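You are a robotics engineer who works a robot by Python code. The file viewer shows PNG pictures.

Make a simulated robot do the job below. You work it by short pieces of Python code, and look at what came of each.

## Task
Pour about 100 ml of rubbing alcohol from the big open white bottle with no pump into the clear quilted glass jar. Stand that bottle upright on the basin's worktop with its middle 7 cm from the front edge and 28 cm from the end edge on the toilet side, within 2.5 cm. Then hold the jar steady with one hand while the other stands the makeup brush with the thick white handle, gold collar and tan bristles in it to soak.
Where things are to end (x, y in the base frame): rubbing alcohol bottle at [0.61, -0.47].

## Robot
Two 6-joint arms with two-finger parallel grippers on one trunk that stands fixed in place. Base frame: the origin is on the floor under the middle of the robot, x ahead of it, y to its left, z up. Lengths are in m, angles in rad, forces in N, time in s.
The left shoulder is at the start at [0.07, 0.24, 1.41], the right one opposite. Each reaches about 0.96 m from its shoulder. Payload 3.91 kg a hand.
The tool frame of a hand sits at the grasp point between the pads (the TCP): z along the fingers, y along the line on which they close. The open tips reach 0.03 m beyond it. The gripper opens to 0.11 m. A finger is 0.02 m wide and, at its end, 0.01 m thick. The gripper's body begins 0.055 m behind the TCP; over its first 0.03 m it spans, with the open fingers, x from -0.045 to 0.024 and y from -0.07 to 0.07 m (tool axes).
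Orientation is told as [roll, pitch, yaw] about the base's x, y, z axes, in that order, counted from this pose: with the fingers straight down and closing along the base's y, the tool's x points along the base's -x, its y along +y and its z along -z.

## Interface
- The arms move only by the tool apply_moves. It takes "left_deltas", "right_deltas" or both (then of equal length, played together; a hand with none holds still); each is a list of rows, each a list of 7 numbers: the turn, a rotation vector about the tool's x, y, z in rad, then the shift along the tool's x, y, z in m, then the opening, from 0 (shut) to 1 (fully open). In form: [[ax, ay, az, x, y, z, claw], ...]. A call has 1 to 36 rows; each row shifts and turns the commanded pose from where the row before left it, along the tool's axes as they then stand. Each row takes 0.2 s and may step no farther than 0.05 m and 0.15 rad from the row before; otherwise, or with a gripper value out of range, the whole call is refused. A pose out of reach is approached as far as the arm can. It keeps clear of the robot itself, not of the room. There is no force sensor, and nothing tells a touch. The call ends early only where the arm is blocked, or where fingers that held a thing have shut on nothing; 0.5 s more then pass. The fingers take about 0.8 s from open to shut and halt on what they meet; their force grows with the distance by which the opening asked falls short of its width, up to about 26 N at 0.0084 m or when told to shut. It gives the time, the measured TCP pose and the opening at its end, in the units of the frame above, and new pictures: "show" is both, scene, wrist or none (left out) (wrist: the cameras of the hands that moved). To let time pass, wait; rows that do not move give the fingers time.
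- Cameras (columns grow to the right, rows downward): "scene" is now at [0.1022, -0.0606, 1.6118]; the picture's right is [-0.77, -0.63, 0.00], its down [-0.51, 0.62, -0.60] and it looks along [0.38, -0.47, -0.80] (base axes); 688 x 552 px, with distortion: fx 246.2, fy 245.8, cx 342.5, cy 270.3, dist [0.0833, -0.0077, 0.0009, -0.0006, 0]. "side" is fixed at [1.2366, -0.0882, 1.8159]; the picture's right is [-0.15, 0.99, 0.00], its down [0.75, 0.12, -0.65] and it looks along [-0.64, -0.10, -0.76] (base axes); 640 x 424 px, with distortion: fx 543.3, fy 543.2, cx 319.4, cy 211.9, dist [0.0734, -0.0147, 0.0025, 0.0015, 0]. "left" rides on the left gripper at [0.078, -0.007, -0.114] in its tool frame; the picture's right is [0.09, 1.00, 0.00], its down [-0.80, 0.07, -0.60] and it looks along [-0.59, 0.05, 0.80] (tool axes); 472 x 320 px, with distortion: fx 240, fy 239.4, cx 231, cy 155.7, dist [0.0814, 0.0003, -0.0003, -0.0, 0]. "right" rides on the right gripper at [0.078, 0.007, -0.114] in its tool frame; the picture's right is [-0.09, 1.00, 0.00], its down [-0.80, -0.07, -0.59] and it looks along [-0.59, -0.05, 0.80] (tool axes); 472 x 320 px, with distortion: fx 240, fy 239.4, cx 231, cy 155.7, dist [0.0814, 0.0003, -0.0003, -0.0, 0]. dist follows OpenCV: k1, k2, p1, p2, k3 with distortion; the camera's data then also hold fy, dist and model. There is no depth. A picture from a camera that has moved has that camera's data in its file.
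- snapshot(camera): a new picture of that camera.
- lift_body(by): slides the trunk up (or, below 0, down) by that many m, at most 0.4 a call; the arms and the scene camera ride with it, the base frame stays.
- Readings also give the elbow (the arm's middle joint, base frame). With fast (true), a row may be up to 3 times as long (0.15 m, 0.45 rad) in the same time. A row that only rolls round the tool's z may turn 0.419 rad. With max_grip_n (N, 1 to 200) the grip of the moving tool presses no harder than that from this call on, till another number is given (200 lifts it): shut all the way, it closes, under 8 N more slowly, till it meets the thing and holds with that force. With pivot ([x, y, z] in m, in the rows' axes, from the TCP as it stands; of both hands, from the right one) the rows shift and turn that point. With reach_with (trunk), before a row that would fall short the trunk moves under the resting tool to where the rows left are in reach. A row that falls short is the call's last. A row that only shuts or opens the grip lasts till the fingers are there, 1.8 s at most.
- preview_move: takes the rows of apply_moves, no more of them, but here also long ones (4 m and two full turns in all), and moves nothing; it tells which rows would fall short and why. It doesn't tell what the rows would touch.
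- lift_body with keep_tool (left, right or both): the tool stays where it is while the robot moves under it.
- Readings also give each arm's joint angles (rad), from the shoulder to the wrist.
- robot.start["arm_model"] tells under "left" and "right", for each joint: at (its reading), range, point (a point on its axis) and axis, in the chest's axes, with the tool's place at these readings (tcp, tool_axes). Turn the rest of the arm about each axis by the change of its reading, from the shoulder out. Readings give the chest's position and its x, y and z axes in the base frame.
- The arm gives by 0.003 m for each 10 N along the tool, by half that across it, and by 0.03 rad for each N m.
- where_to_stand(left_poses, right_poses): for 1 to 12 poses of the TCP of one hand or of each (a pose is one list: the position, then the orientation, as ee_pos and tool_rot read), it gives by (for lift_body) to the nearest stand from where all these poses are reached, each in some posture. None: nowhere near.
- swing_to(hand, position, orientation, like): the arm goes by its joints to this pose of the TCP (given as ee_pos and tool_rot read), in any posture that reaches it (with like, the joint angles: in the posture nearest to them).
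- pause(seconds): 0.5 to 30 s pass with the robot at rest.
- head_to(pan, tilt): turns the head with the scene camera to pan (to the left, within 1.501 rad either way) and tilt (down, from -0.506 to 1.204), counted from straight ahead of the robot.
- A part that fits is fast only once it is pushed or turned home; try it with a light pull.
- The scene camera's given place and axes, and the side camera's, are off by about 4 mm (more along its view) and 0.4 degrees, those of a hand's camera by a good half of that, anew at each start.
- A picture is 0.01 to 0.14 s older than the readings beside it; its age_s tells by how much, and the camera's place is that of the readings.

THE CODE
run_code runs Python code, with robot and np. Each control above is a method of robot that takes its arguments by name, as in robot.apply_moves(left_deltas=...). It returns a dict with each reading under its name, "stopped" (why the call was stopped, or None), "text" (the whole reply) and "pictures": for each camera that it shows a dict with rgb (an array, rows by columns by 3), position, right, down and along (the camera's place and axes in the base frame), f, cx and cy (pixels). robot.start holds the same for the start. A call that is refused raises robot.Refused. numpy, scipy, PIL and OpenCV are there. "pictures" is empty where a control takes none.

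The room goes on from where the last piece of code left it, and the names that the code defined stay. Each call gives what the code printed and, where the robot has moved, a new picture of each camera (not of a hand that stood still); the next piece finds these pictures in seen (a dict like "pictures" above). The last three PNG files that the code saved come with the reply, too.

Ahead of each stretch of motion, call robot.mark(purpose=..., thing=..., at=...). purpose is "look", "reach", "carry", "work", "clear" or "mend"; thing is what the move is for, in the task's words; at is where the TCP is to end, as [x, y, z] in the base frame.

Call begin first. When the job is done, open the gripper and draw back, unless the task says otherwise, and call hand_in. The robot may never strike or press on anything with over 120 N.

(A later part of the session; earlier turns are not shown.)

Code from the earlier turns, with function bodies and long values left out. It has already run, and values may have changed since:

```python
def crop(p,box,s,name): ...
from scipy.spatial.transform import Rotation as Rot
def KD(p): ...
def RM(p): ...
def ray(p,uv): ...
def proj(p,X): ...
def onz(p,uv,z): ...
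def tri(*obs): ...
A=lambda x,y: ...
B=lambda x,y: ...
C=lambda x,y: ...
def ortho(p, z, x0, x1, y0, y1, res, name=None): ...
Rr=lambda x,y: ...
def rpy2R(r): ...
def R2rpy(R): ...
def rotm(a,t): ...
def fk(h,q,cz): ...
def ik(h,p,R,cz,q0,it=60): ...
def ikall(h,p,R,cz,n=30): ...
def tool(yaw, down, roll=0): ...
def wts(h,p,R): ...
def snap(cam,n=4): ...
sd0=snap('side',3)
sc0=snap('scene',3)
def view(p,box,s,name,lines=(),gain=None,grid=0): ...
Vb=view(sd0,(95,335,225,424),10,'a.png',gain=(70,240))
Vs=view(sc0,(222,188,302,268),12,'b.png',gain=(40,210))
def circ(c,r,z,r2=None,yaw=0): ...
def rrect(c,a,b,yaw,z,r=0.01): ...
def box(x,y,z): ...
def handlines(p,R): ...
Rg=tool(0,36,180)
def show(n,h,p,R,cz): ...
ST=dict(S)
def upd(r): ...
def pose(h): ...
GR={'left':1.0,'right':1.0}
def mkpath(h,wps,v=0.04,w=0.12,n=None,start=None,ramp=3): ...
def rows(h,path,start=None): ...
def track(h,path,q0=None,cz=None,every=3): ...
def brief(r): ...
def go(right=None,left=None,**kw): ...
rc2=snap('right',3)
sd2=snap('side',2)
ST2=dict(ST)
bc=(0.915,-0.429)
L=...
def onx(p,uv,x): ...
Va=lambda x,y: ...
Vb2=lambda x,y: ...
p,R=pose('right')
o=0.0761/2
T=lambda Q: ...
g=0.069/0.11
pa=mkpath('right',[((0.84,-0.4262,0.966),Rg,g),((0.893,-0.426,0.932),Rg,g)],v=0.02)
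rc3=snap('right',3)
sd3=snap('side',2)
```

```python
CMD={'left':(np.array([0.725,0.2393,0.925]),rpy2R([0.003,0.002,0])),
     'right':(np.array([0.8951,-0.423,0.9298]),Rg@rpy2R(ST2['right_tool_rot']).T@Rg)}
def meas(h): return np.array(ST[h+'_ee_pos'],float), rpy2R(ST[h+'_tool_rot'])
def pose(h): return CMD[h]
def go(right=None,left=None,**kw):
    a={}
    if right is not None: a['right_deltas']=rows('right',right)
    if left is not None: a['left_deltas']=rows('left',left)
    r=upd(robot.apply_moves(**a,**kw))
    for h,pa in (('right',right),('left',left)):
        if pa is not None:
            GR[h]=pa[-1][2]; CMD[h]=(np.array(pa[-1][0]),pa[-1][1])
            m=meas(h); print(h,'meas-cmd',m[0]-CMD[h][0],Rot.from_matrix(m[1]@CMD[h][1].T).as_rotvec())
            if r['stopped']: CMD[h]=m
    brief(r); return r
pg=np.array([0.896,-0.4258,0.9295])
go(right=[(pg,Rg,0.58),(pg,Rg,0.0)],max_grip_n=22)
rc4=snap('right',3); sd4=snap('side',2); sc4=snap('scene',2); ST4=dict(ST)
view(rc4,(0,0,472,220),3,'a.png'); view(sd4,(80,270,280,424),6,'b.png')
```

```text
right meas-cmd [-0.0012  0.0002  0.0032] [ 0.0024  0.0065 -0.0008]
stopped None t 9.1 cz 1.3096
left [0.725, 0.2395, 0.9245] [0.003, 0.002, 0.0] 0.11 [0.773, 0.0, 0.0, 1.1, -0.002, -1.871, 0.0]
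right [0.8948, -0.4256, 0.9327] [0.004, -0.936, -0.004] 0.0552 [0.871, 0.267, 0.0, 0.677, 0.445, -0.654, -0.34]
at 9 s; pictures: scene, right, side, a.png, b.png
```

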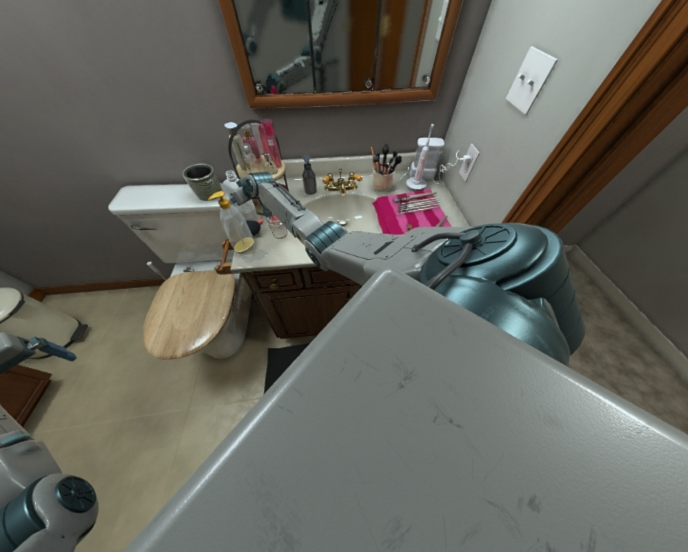

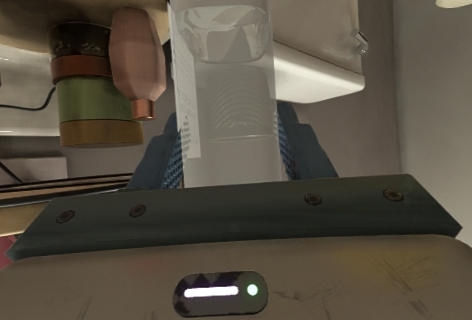

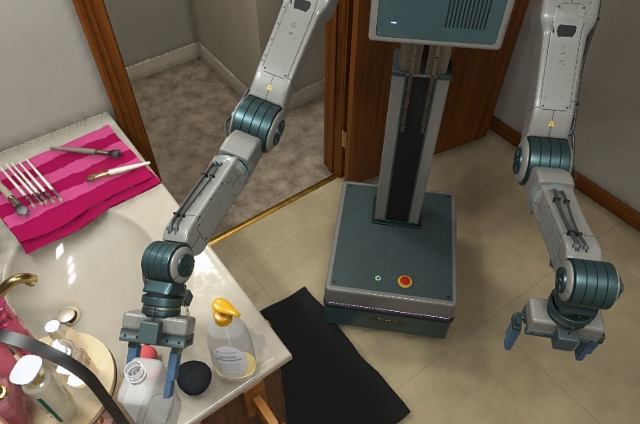

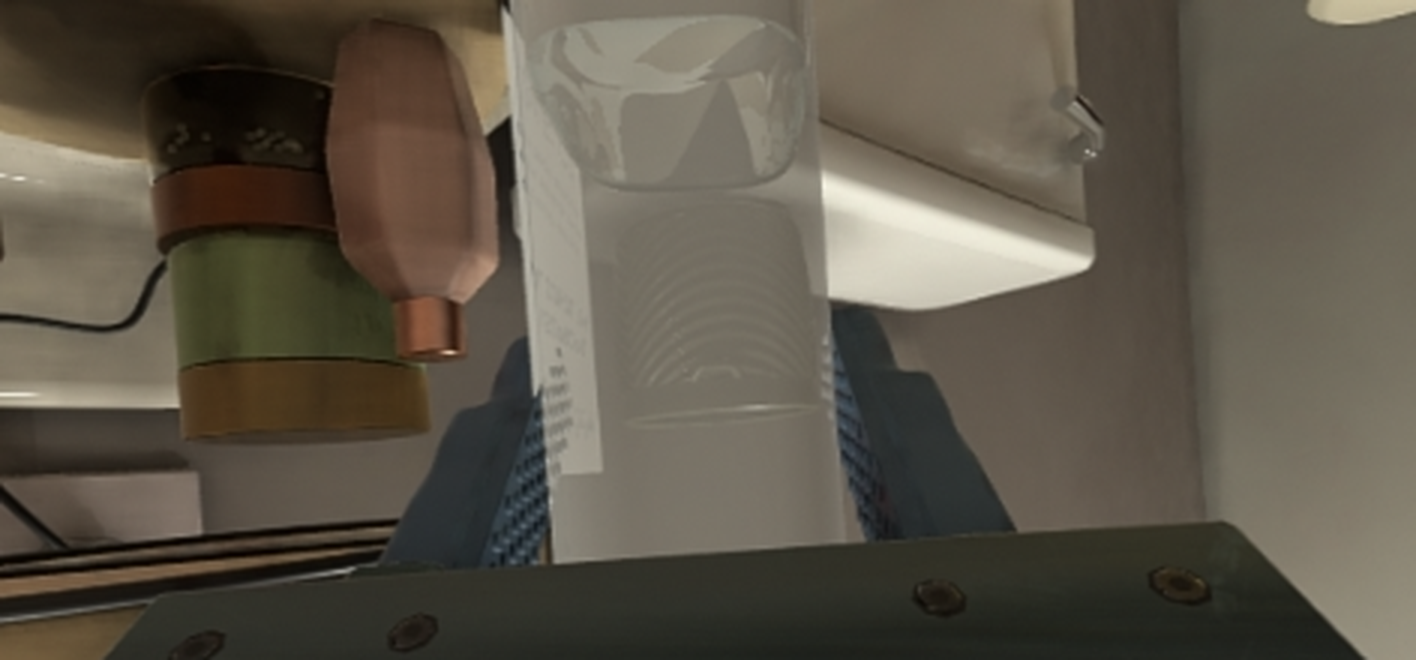

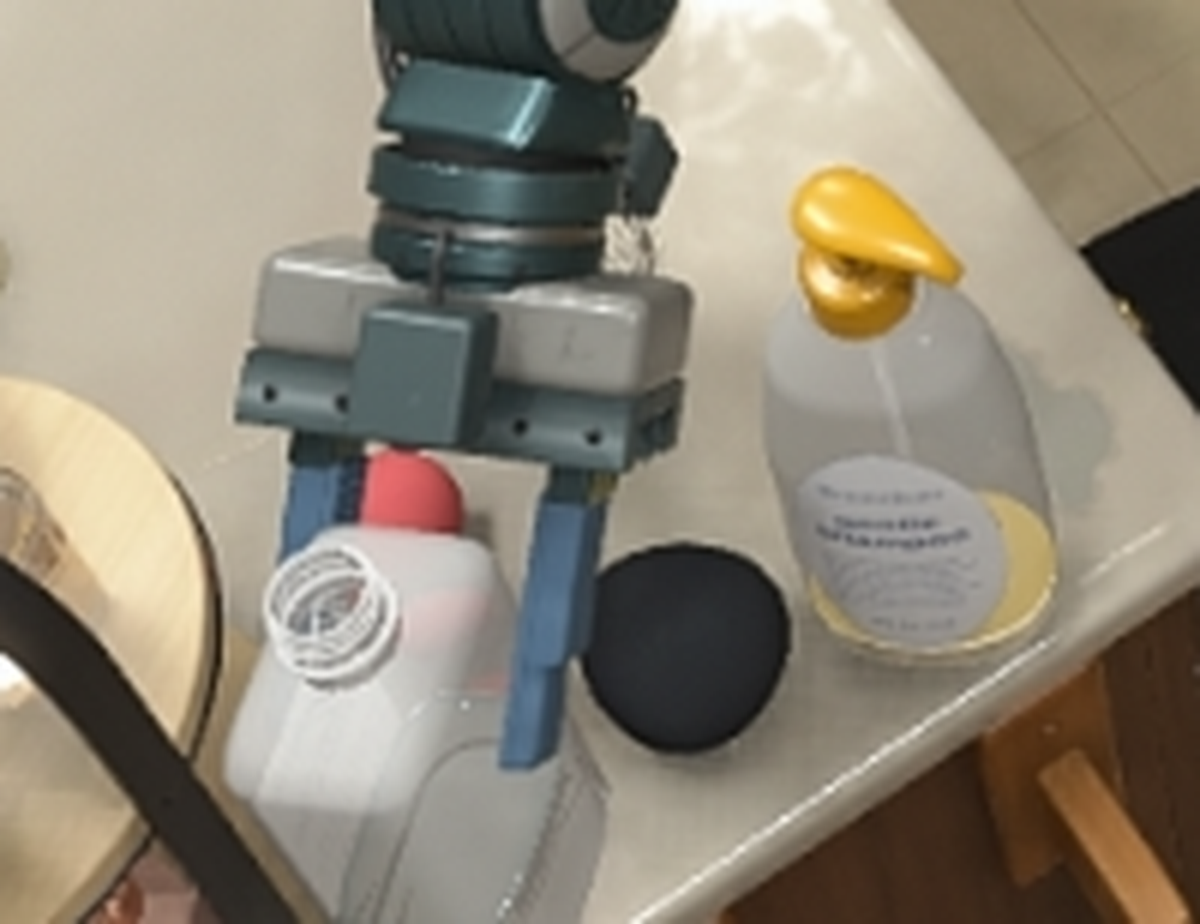

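```python
h=0.001
gx,gy,gz=np.meshgrid(np.arange(-.04,.04,h)+h/2,np.arange(-.03,.03,h/2)+h/4,np.arange(0.002,.212,h)+h/2,indexing='ij')
f=np.clip((gz-0.164)/0.021,0,1); a_=0.035*(1-f)+0.0115*f; b_=0.0265*(1-f)+0.0115*f; r_=0.013*(1-f)+0.0115*f
ins=np.hypot(np.maximum(abs(gx)-a_+r_,0),np.maximum(abs(gy)-b_+r_,0))<r_
wgt=ins.sum(0)*h**3/2*1e6; Y=gy[0]; Z=gz[0]
print('cap',wgt.sum(),'V0',[(l,round(wgt[Z<l].sum())) for l in (0.058,0.061,0.064)])
def keep(th,weir=True):
    t=np.radians(th); H=lambda y,z:z*np.cos(t)-y*np.sin(t)
    lv=max(H(0.0115,0.212),H(0.0115,0.185)) if weir else H(0.0115,0.212)
    return wgt[H(Y,Z)<lv].sum()
print([(t,round(keep(t)),round(keep(t,False))) for t in range(80,99)])
pb=np.array([0.8955,-0.4257,0.931])
BASE=np.array([0.918,-0.4265,0.802])-pb; LIP=np.array([0.918,-0.428+0.0125,1.014])-pb
JC=np.array([0.755,-0.451])
def pourpose(th,lip,hd=0):
    Rp=rotm([0,0,1],np.radians(hd))@rotm([-1,0,0],np.radians(th))
    return (np.array(lip)-Rp@LIP,Rp@Rg,0.0)
def bottlelines(p,R,c='lime'):
    Q=R@Rg.T; T=lambda X:(X+BASE)@Q.T+p
    return [(T(rrect((0,0),.036,.0275,0,0,.013)),c),(T(rrect((0,-.001),.036,.0275,0,.165,.013)),c),(T(circ((0,-.0015),.013,.212)),c)]
wps=[(pg+[-0.003,0.004,0.035],Rg,0),(pg+[-0.015,0.003,0.095],Rg,0),((0.80,-0.44,1.055),Rg,0),pourpose(25,(0.775,-0.44,1.10)),pourpose(55,(0.757,-0.455,1.00)),pourpose(78,(0.755,-0.459,0.925))]
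pa=mkpath('right',wps,v=0.028,w=0.10)
print(len(pa)); track('right',pa,every=4)
for p,R,g in pa:
    b=bottlelines(p,R)[0][0]; print(p.round(3),'base min',b.min(0).round(3),'max',b.max(0).round(3))
print(robot.preview_move(right_deltas=rows('right',pa))['text'])
```

```text
cap 625.8260000000002 V0 [(0.058, 200), (0.061, 211), (0.064, 221)]
[(80, 430, 430), (81, 404, 404), (82, 377, 377), (83, 351, 351), (84, 324, 324), (85, 297, 297), (86, 271, 271), (87, 245, 245), (88, 218, 218), (89, 192, 192), (90, 166, 166), (91, 146, 140), (92, 125, 114), (93, 105, 88), (94, 86, 64), (95, 68, 45), (96, 54, 32), (97, 45, 23), (98, 38, 17)]
23
0 [ 0.895 -0.424  0.938] [ 0.89  0.26  0.    0.64  0.45 -0.64 -0.35] el [ 0.39 -0.35  1.08] wr [ 0.74 -0.42  1.05] e0.0000 dq0.03
4 [ 0.875 -0.424  1.03 ] [ 0.84  0.3   0.    0.99  0.38 -0.92 -0.2 ] el [ 0.38 -0.36  1.06] wr [ 0.72 -0.42  1.14] e0.0000 dq0.08
8 [ 0.784 -0.449  1.053] [ 0.62  0.43  0.    1.41  0.41 -1.1  -0.11] el [ 0.3  -0.41  1.02] wr [ 0.63 -0.44  1.16] e0.0000 dq0.05
12 [ 0.749 -0.49   1.024] [ 0.48  0.44  0.    1.5   0.12 -1.   -0.27] el [ 0.26 -0.42  0.99] wr [ 0.6  -0.44  1.12] e0.0000 dq0.08
16 [ 0.736 -0.524  0.971] [ 0.39  0.42  0.    1.42 -0.22 -0.77 -0.34] el [ 0.23 -0.41  0.97] wr [ 0.58 -0.44  1.04] e0.0000 dq0.09
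20 [ 0.733 -0.541  0.927] [ 0.35  0.37  0.    1.26 -0.77 -0.55 -0.17] el [ 0.22 -0.39  0.96] wr [ 0.58 -0.43  0.96] e0.0000 dq0.17
22 [ 0.732 -0.542  0.918] [ 0.35  0.35  0.    1.21 -0.97 -0.51 -0.07] el [ 0.22 -0.38  0.96] wr [ 0.58 -0.43  0.94] e0.0000 dq0.07
[ 0.895 -0.424  0.938] base min [ 0.882 -0.453  0.809] max [ 0.954 -0.398  0.809]
[ 0.894 -0.422  0.956] base min [ 0.88  -0.45   0.827] max [ 0.952 -0.395  0.827]
[ 0.891 -0.422  0.985] base min [ 0.877 -0.45   0.855] max [ 0.949 -0.395  0.856]
[ 0.885 -0.422  1.013] base min [ 0.872 -0.451  0.884] max [ 0.944 -0.396  0.884]
[ 0.875 -0.424  1.03 ] base min [ 0.862 -0.451  0.901] max [ 0.934 -0.396  0.901]
[ 0.85  -0.428  1.043] base min [ 0.837 -0.454  0.914] max [ 0.909 -0.399  0.915]
[ 0.819 -0.434  1.052] base min [ 0.806 -0.46   0.923] max [ 0.878 -0.405  0.924]
[ 0.798 -0.441  1.055] base min [ 0.784 -0.47   0.926] max [ 0.856 -0.415  0.926]
[ 0.784 -0.449  1.053] base min [ 0.77  -0.487  0.922] max [ 0.842 -0.432  0.926]
[ 0.772 -0.46   1.047] base min [ 0.758 -0.509  0.916] max [ 0.83  -0.454  0.925]
[ 0.762 -0.47   1.04 ] base min [ 0.749 -0.533  0.909] max [ 0.821 -0.48   0.924]
[ 0.755 -0.481  1.032] base min [ 0.741 -0.556  0.903] max [ 0.813 -0.505  0.924]
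[ 0.749 -0.49   1.024] base min [ 0.736 -0.577  0.898] max [ 0.808 -0.529  0.924]
[ 0.745 -0.499  1.012] base min [ 0.731 -0.596  0.891] max [ 0.803 -0.551  0.922]
[ 0.741 -0.509  0.999] base min [ 0.727 -0.613  0.883] max [ 0.799 -0.571  0.919]
[ 0.738 -0.517  0.985] base min [ 0.724 -0.629  0.875] max [ 0.796 -0.59   0.914]
[ 0.736 -0.524  0.971] base min [ 0.722 -0.642  0.868] max [ 0.794 -0.607  0.911]
[ 0.734 -0.53   0.959] base min [ 0.721 -0.652  0.864] max [ 0.793 -0.621  0.91 ]
[ 0.734 -0.534  0.948] base min [ 0.72  -0.661  0.863] max [ 0.792 -0.634  0.911]
[ 0.733 -0.538  0.937] base min [ 0.72  -0.667  0.862] max [ 0.792 -0.646  0.913]
[ 0.733 -0.541  0.927] base min [ 0.719 -0.672  0.863] max [ 0.791 -0.656  0.915]
[ 0.733 -0.542  0.921] base min [ 0.719 -0.674  0.864] max [ 0.791 -0.661  0.917]
[ 0.732 -0.542  0.918] base min [ 0.719 -0.674  0.865] max [ 0.791 -0.663  0.919]
every row is in reach
at 9 s; pictures: scene, side
```

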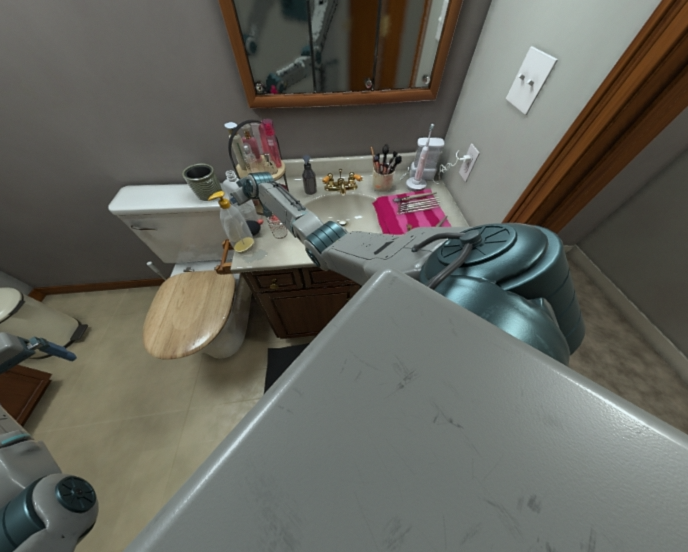

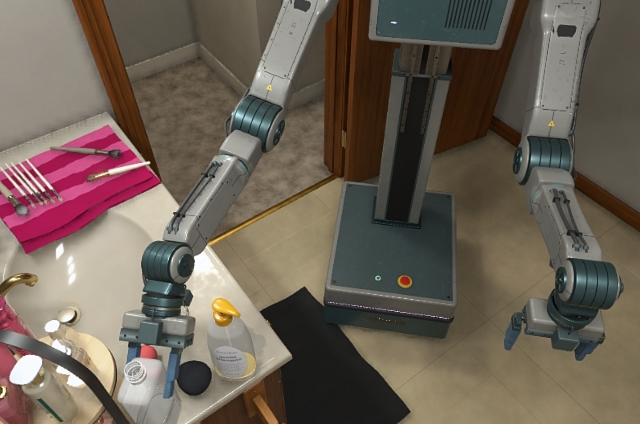

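```python
wps=[(pg+[-0.003,0.004,0.035],Rg,0),(pg+[-0.015,0.003,0.095],Rg,0),((0.80,-0.44,1.055),Rg,0),pourpose(25,(0.775,-0.44,1.10)),pourpose(55,(0.757,-0.455,1.00)),pourpose(72,(0.755,-0.458,0.94))]
pa=mkpath('right',wps,v=0.026,w=0.09,ramp=4)
robot.mark(purpose='carry',thing='rubbing alcohol bottle',at=[float(x) for x in pa[-1][0]])
go(right=pa)
rc5=snap('right',3); sd5=snap('side',3); sc5=snap('scene',3); ST5=dict(ST)
L=bottlelines(*meas('right'))+[(circ(JC,0.033,0.893),'cyan'),(circ(JC,0.026,0.802),'cyan')]
V5=view(sd5,(70,240,230,370),8,'a.png',L); W5=view(sc5,(250,180,350,255),12,'b.png',L); view(rc5,(0,0,472,220),3,'c.png')
```

```text
right meas-cmd [-0.003  -0.0002  0.0001] [0.0062 0.0027 0.0021]
stopped None t 14.6 cz 1.3086
left [0.7252, 0.2389, 0.9244] [0.003, 0.002, 0.0] 0.11 [0.775, 0.0, 0.0, 1.096, -0.002, -1.869, 0.0]
right [0.7295, -0.5403, 0.9242] [-1.376, -0.256, 0.919] 0.0552 [0.335, 0.375, 0.0, 1.293, -0.733, -0.562, -0.194]
at 15 s; pictures: scene, right, side, a.png, b.png, c.png
```

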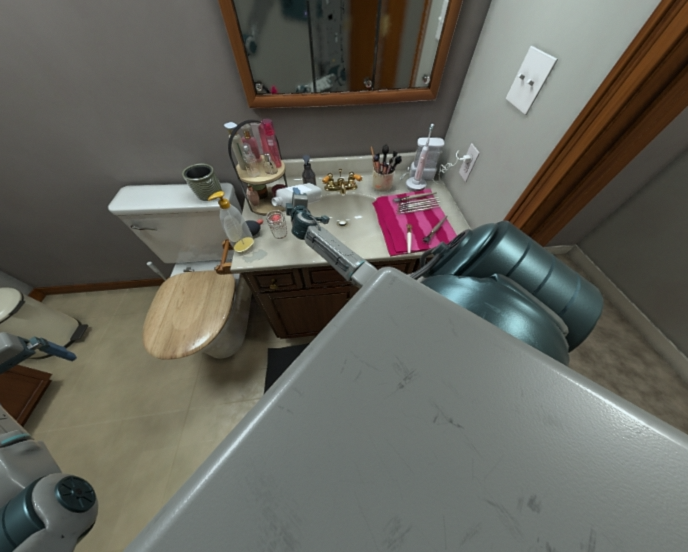

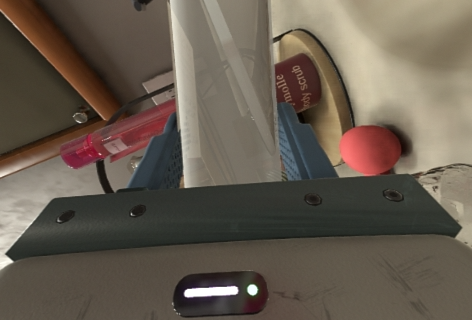

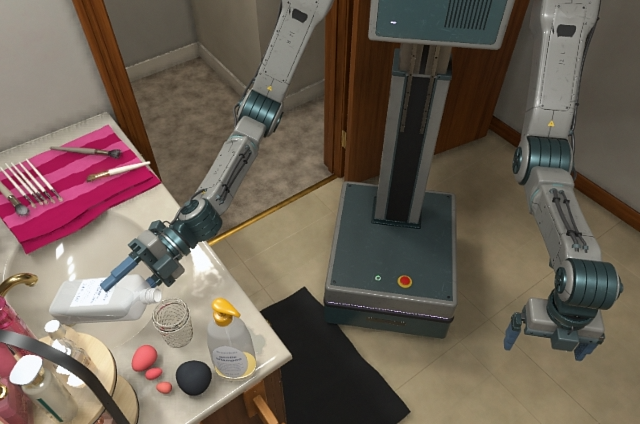

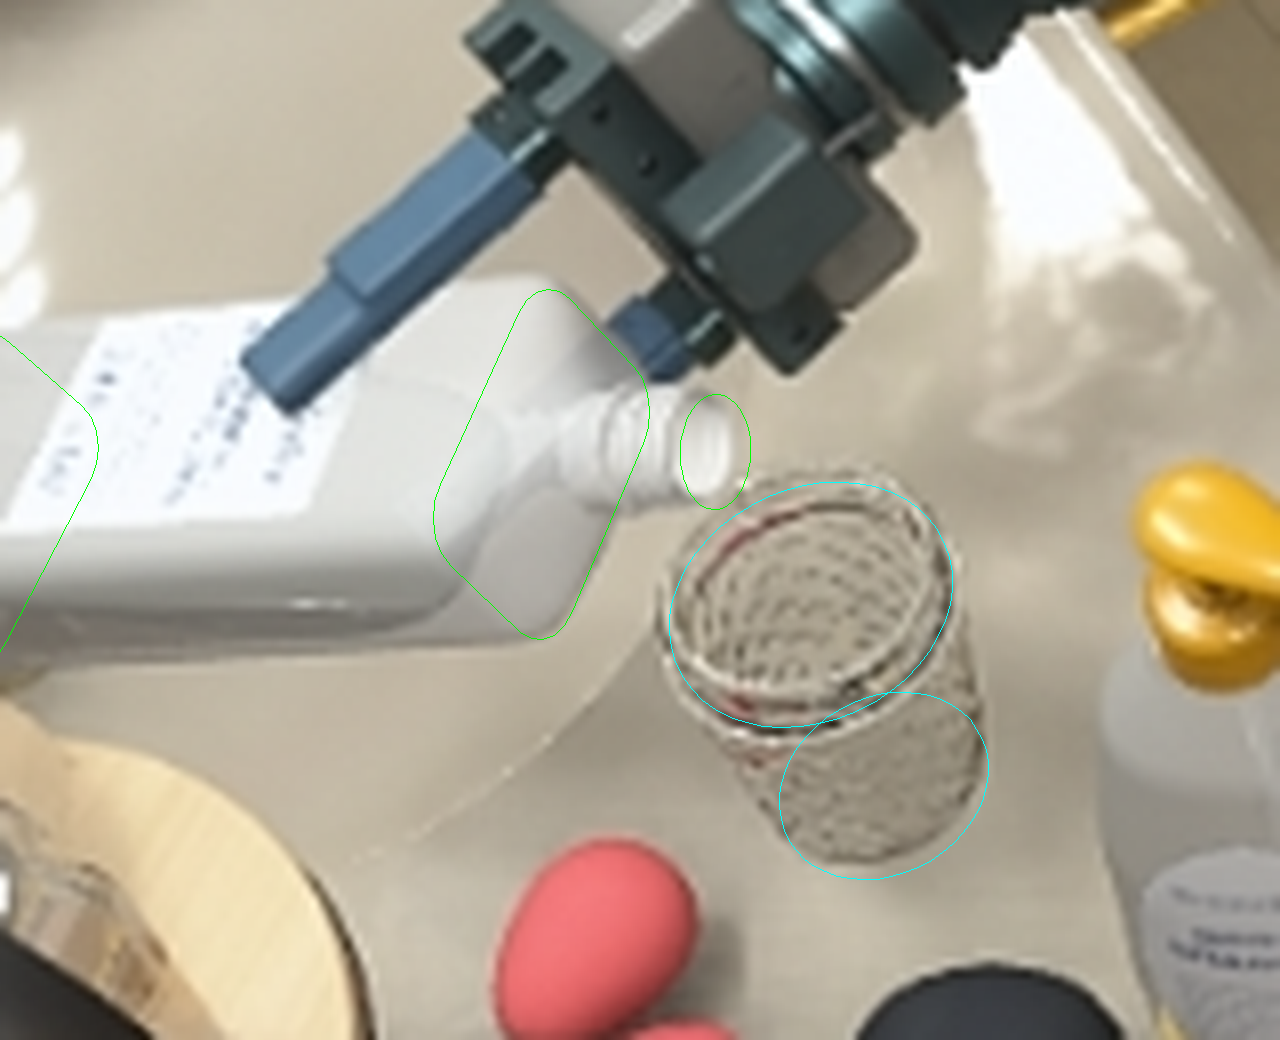

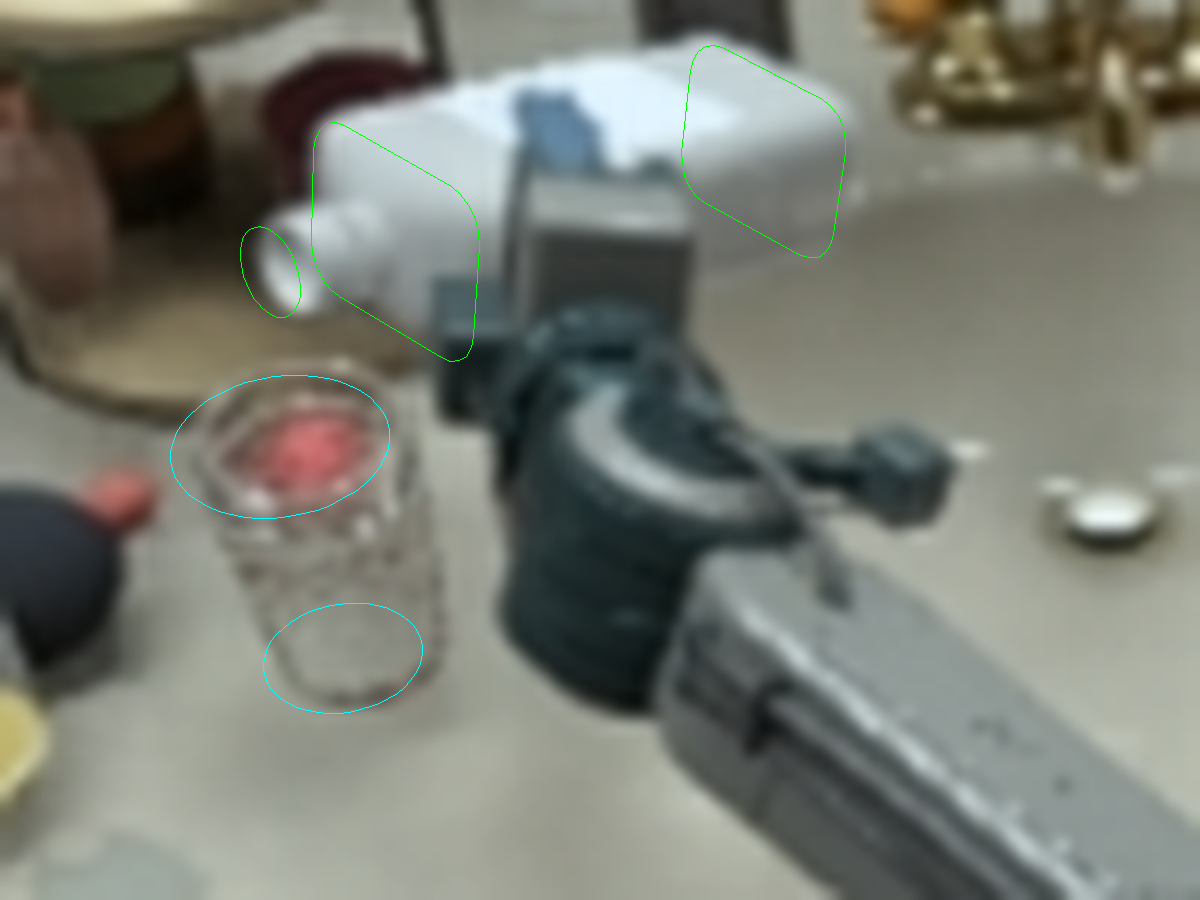

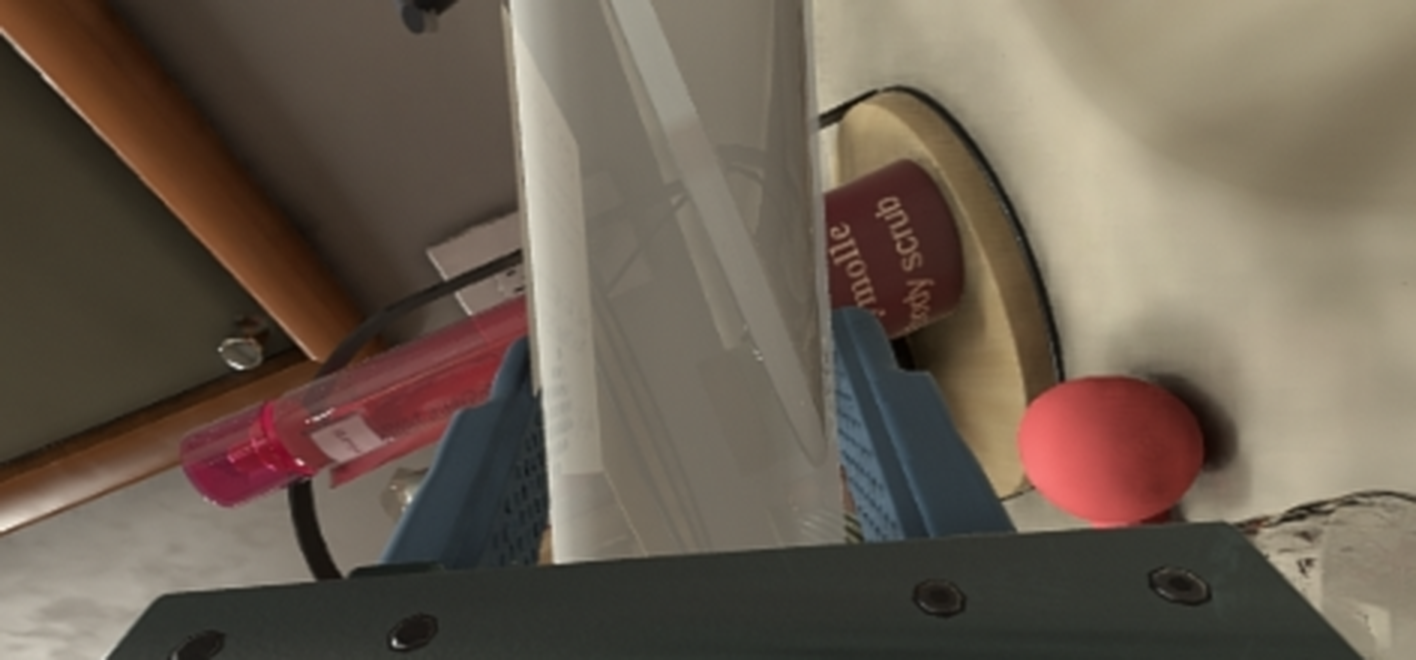

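```python
m,_=tri((sd5,V5(697,442)),(sc5,W5(285,265))); j,_2=tri((sd5,V5(805,585)),(sc5,W5(298,432))); jb,_3=tri((sd5,V5(872,770)),(sc5,W5(360,645)))
print(m,_,j,_2,jb,_3)
p,R=meas('right'); Q=R@Rg.T; print('model mouth',p+Q@(LIP-[0,0.0125,0]),'lip',p+Q@LIP)
print('lip-jar',m+Q@np.array([0,0.0125,0])-j)
L=[(circ(JC,r,z),c) for r,z,c in [(0.031,0.895,'cyan'),(0.033,0.875,'cyan'),(0.030,0.85,'yellow'),(0.028,0.83,'red'),(0.026,0.802,'cyan')]]
view(rc5,(372,130,472,260),8,'a.png',L)
view(sd5,(140,285,205,355),14,'b.png')
```

```text
[ 0.7505 -0.467   0.9531] [0.00014909632925650434, 0.00014909632925662436] [ 0.7518 -0.4546  0.8961] [0.0016265083337840222, 0.0016265083337839356] [ 0.7524 -0.4557  0.8046] [0.0011581664039638474, 0.0011581664039637474]
model mouth [ 0.7519 -0.4622  0.9525] lip [ 0.7519 -0.4583  0.9406]
lip-jar [-0.0014 -0.0084  0.0452]
at 15 s; pictures: a.png, b.png
```

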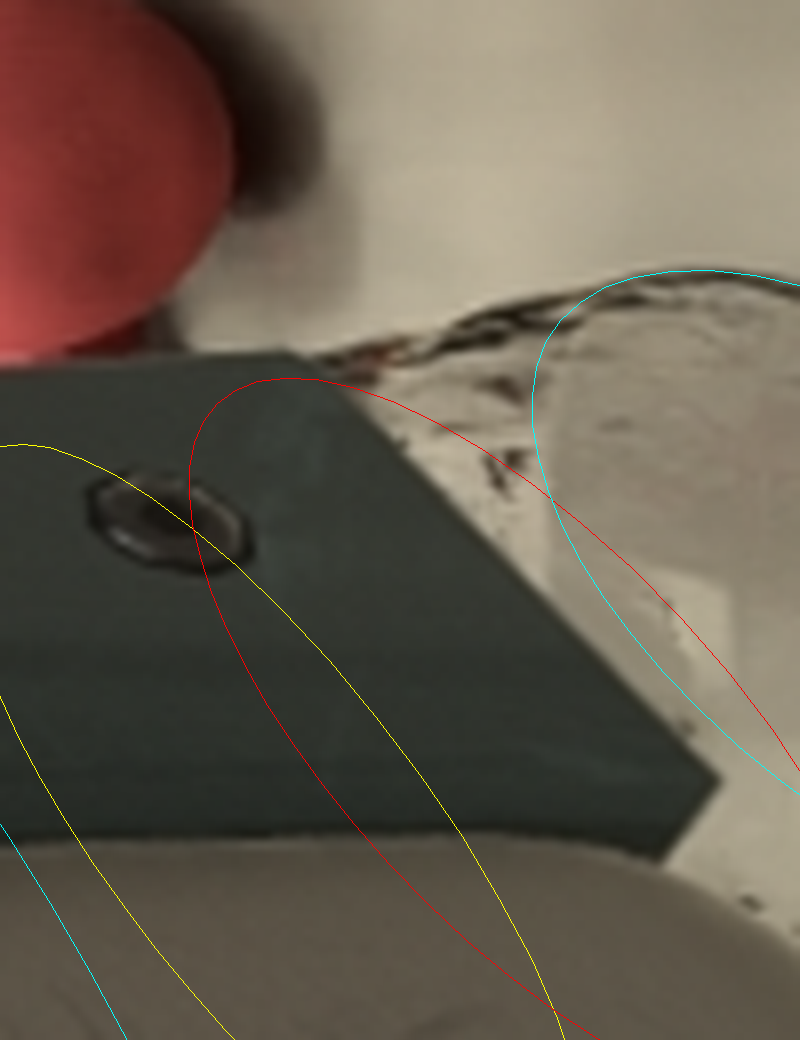

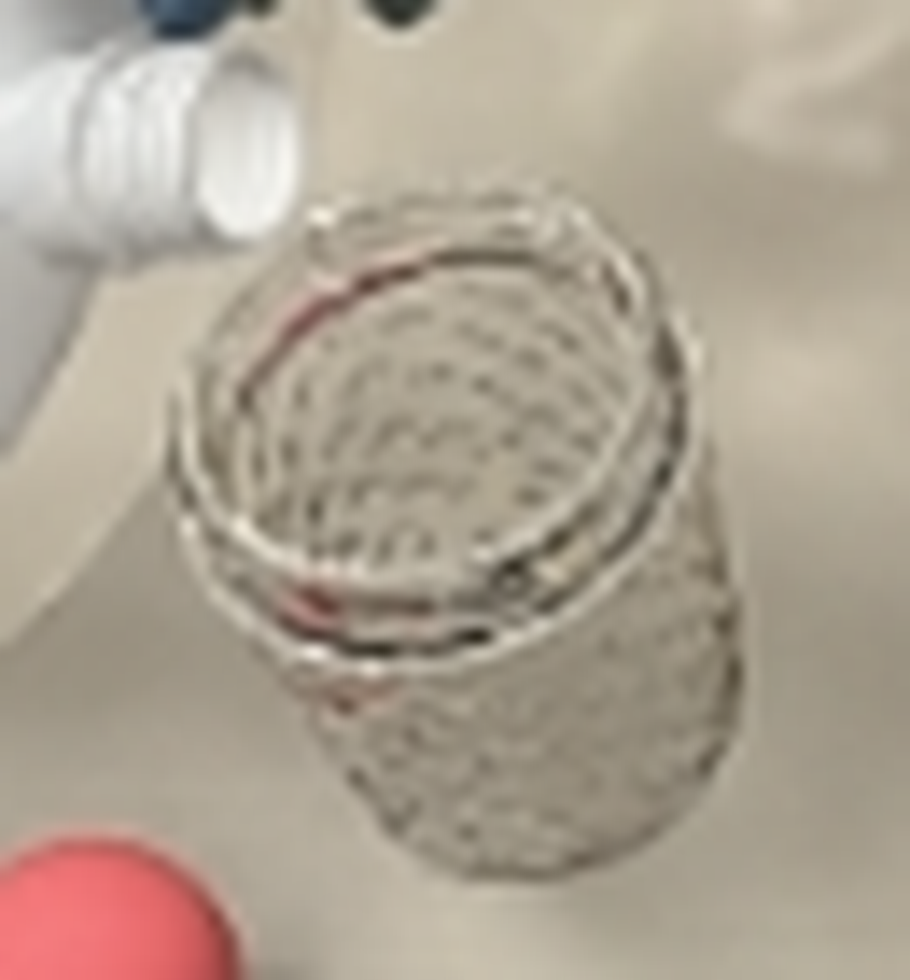

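```python
LP=(0.756,-0.456,0.918)
pa=mkpath('right',[pourpose(80,(0.7555,-0.457,0.926)),pourpose(87,LP)],v=0.01,w=0.04,ramp=3)
robot.mark(purpose='work',thing='rubbing alcohol bottle',at=[float(x) for x in pourpose(93,LP)[0]])
go(right=pa)
def tilt():
    p,R=meas('right'); a=R@Rg.T@np.array([0,0,1.]); return np.degrees(np.arccos(a[2]))
LOG=[]
def look():
    e=dict(rc=snap('right',1),sd=snap('side',1),sc=snap('scene',1),st=dict(ST),tilt=tilt(),meas=meas('right')); LOG.append(e); print('tilt',e['tilt'])
    view(e['sd'],(100,265,210,355),10,'a.png'); view(e['rc'],(150,0,472,240),4,'b.png',gain=(50,200)); view(e['sc'],(255,185,315,245),14,'c.png')
look()
```

```text
right meas-cmd [-0.0026  0.0009  0.0004] [0.0073 0.0021 0.0024]
stopped None t 16.6 cz 1.3086
left [0.7252, 0.239, 0.9244] [0.003, 0.002, 0.0] 0.11 [0.775, 0.0, 0.0, 1.096, -0.002, -1.869, 0.0]
right [0.7309, -0.5385, 0.9242] [-1.534, -0.047, 0.944] 0.0552 [0.339, 0.346, 0.0, 1.22, -1.166, -0.51, -0.026]
tilt 86.58260822153485
at 17 s; pictures: scene, right, side, a.png, b.png, c.png
```

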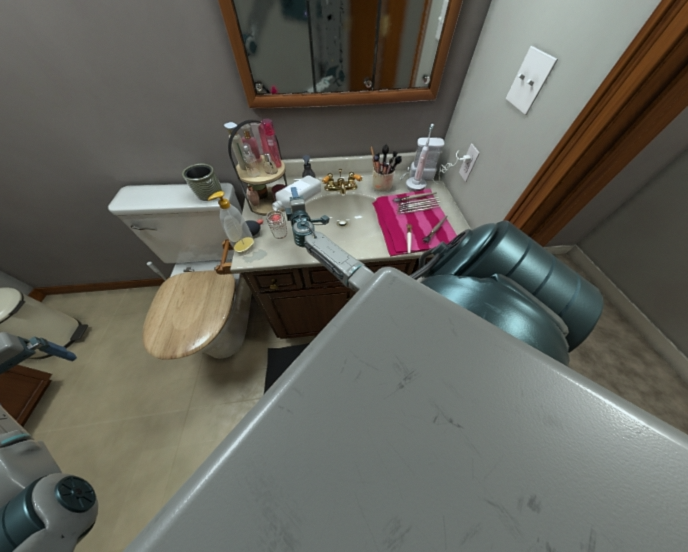

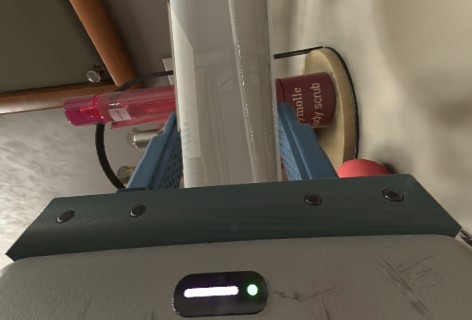

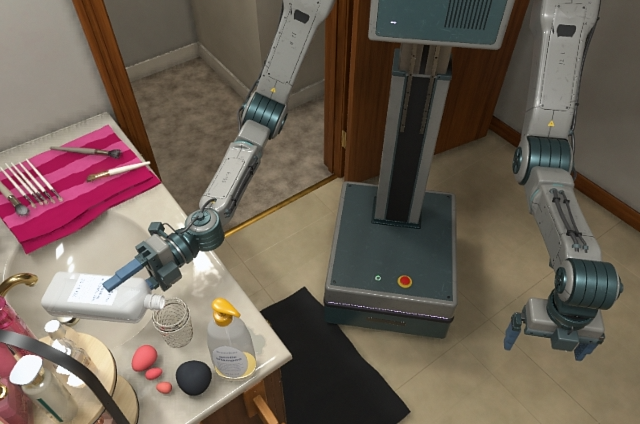

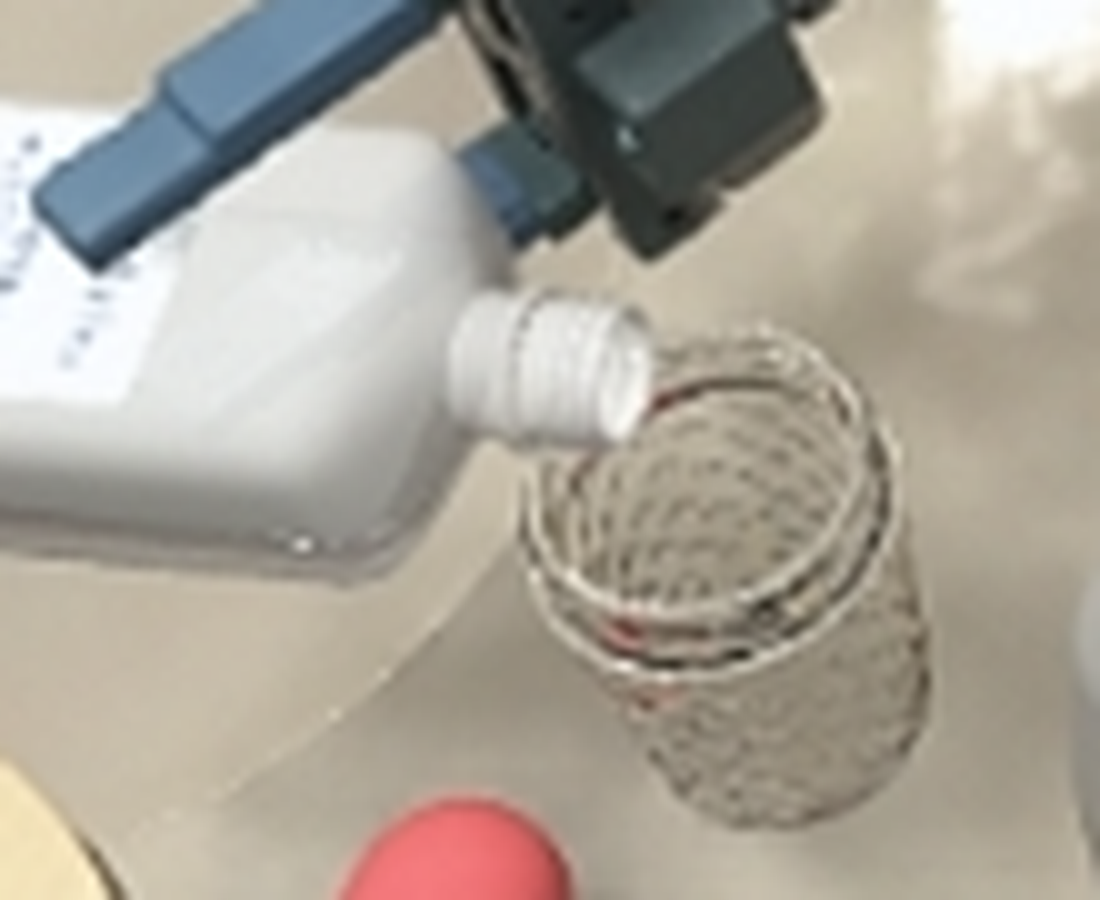

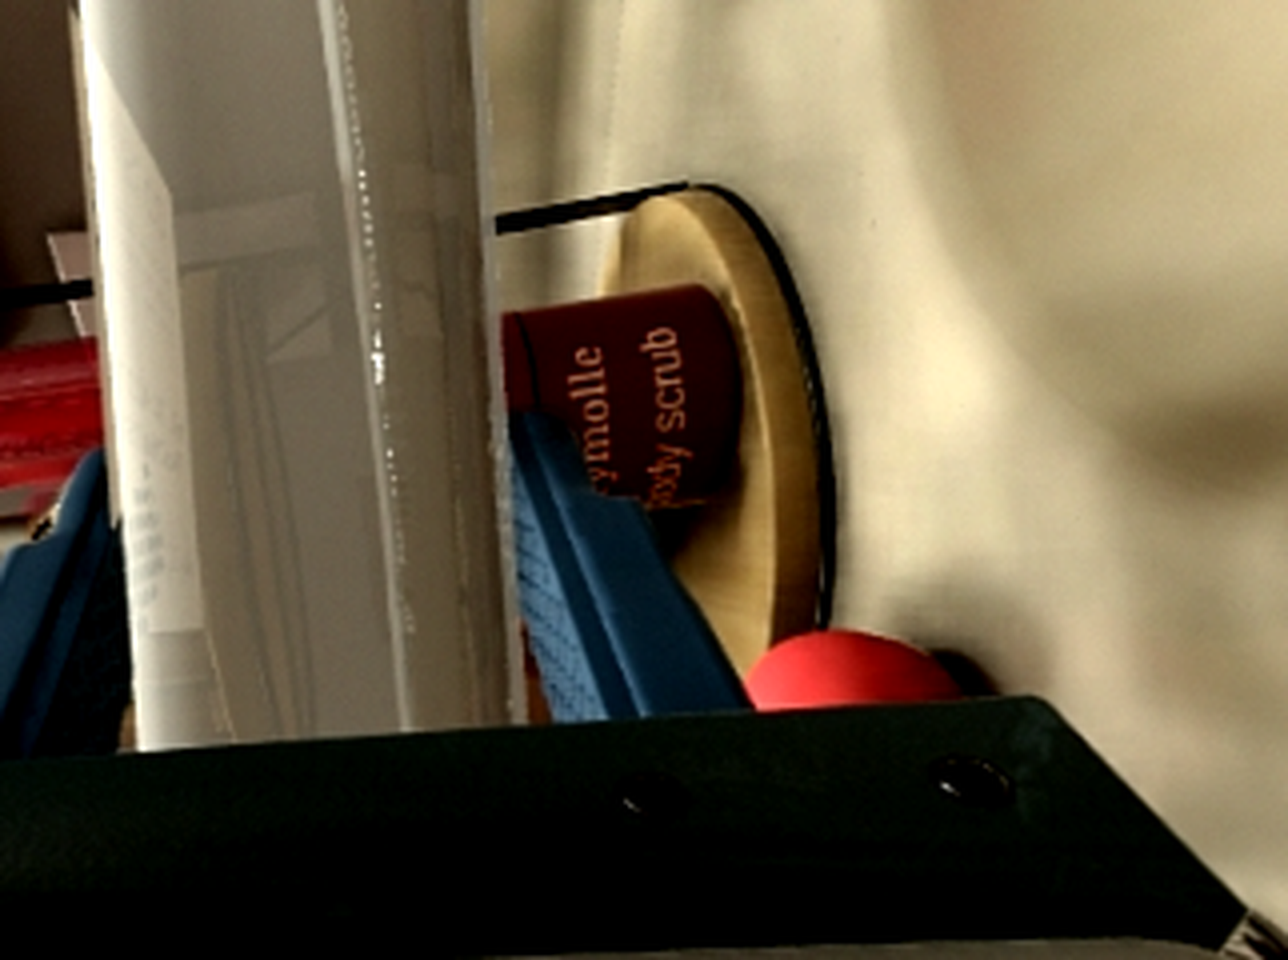

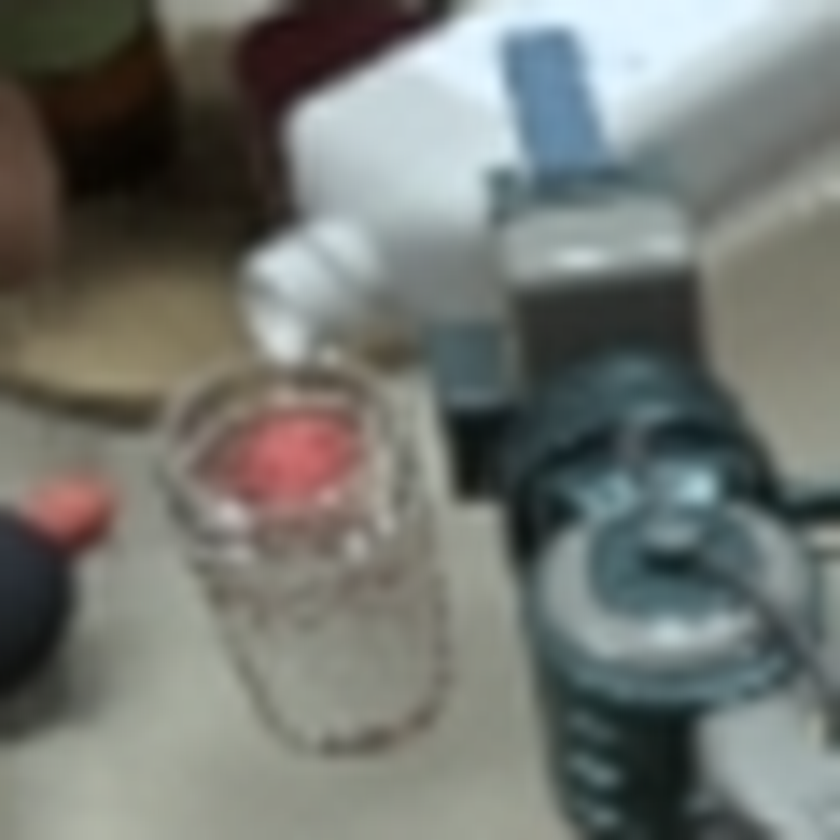

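```python
CAMT=np.array([0.078,0.007,-0.114]); CAMR=RM(rc2)@rpy2R(ST2['right_tool_rot'])
camB=dict(rc2); camB['position']=Rg@CAMT-BASE; M=CAMR@Rg.T; camB['right'],camB['down'],camB['along']=M
Vw=lambda x,y:(150+x/4-.5,y/4-.5)
def vol(u1,u2):
    a=onx(camB,Vw(*u1),-0.035); b=onx(camB,Vw(*u2),-0.035); k=(b[1]-a[1])/(b[2]-a[2])
    print(a,b,'tilt',90-np.degrees(np.arctan(k)),'y@.09 %.4f'%(a[1]+k*(.09-a[2])),'V',wgt[Y>a[1]+k*(Z-a[2])].sum())
vol((338,10),(412,720))
print([onx(camB,Vw(*u),-0.023) for u in [(485,10),(527,715),(85,10),(138,740)]])
go(right=mkpath('right',[pourpose(91,LP)],n=5,ramp=2)+[pourpose(91,LP)]*4)
look()
```

```text
[-0.035   0.0082  0.0563] [-0.035   0.0114  0.1469] tilt 87.97011031020264 y@.09 0.0094 V 192.12700000000007
[array([-0.023 ,  0.0282,  0.0513]), array([-0.023 ,  0.0279,  0.1486]), array([-0.023 , -0.0269,  0.0457]), array([-0.023 , -0.0279,  0.1485])]
right meas-cmd [-0.0035  0.0016  0.0016] [0.0071 0.0011 0.0045]
stopped None t 20.2 cz 1.3086
left [0.7252, 0.239, 0.9244] [0.003, 0.002, 0.0] 0.11 [0.775, 0.0, 0.0, 1.096, -0.002, -1.869, 0.0]
right [0.73, -0.5372, 0.9312] [-1.576, 0.009, 0.947] 0.0552 [0.337, 0.342, 0.0, 1.215, -1.271, -0.508, 0.01]
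tilt 90.59242366844325
at 21 s; pictures: scene, right, side, a.png, b.png, c.png
```

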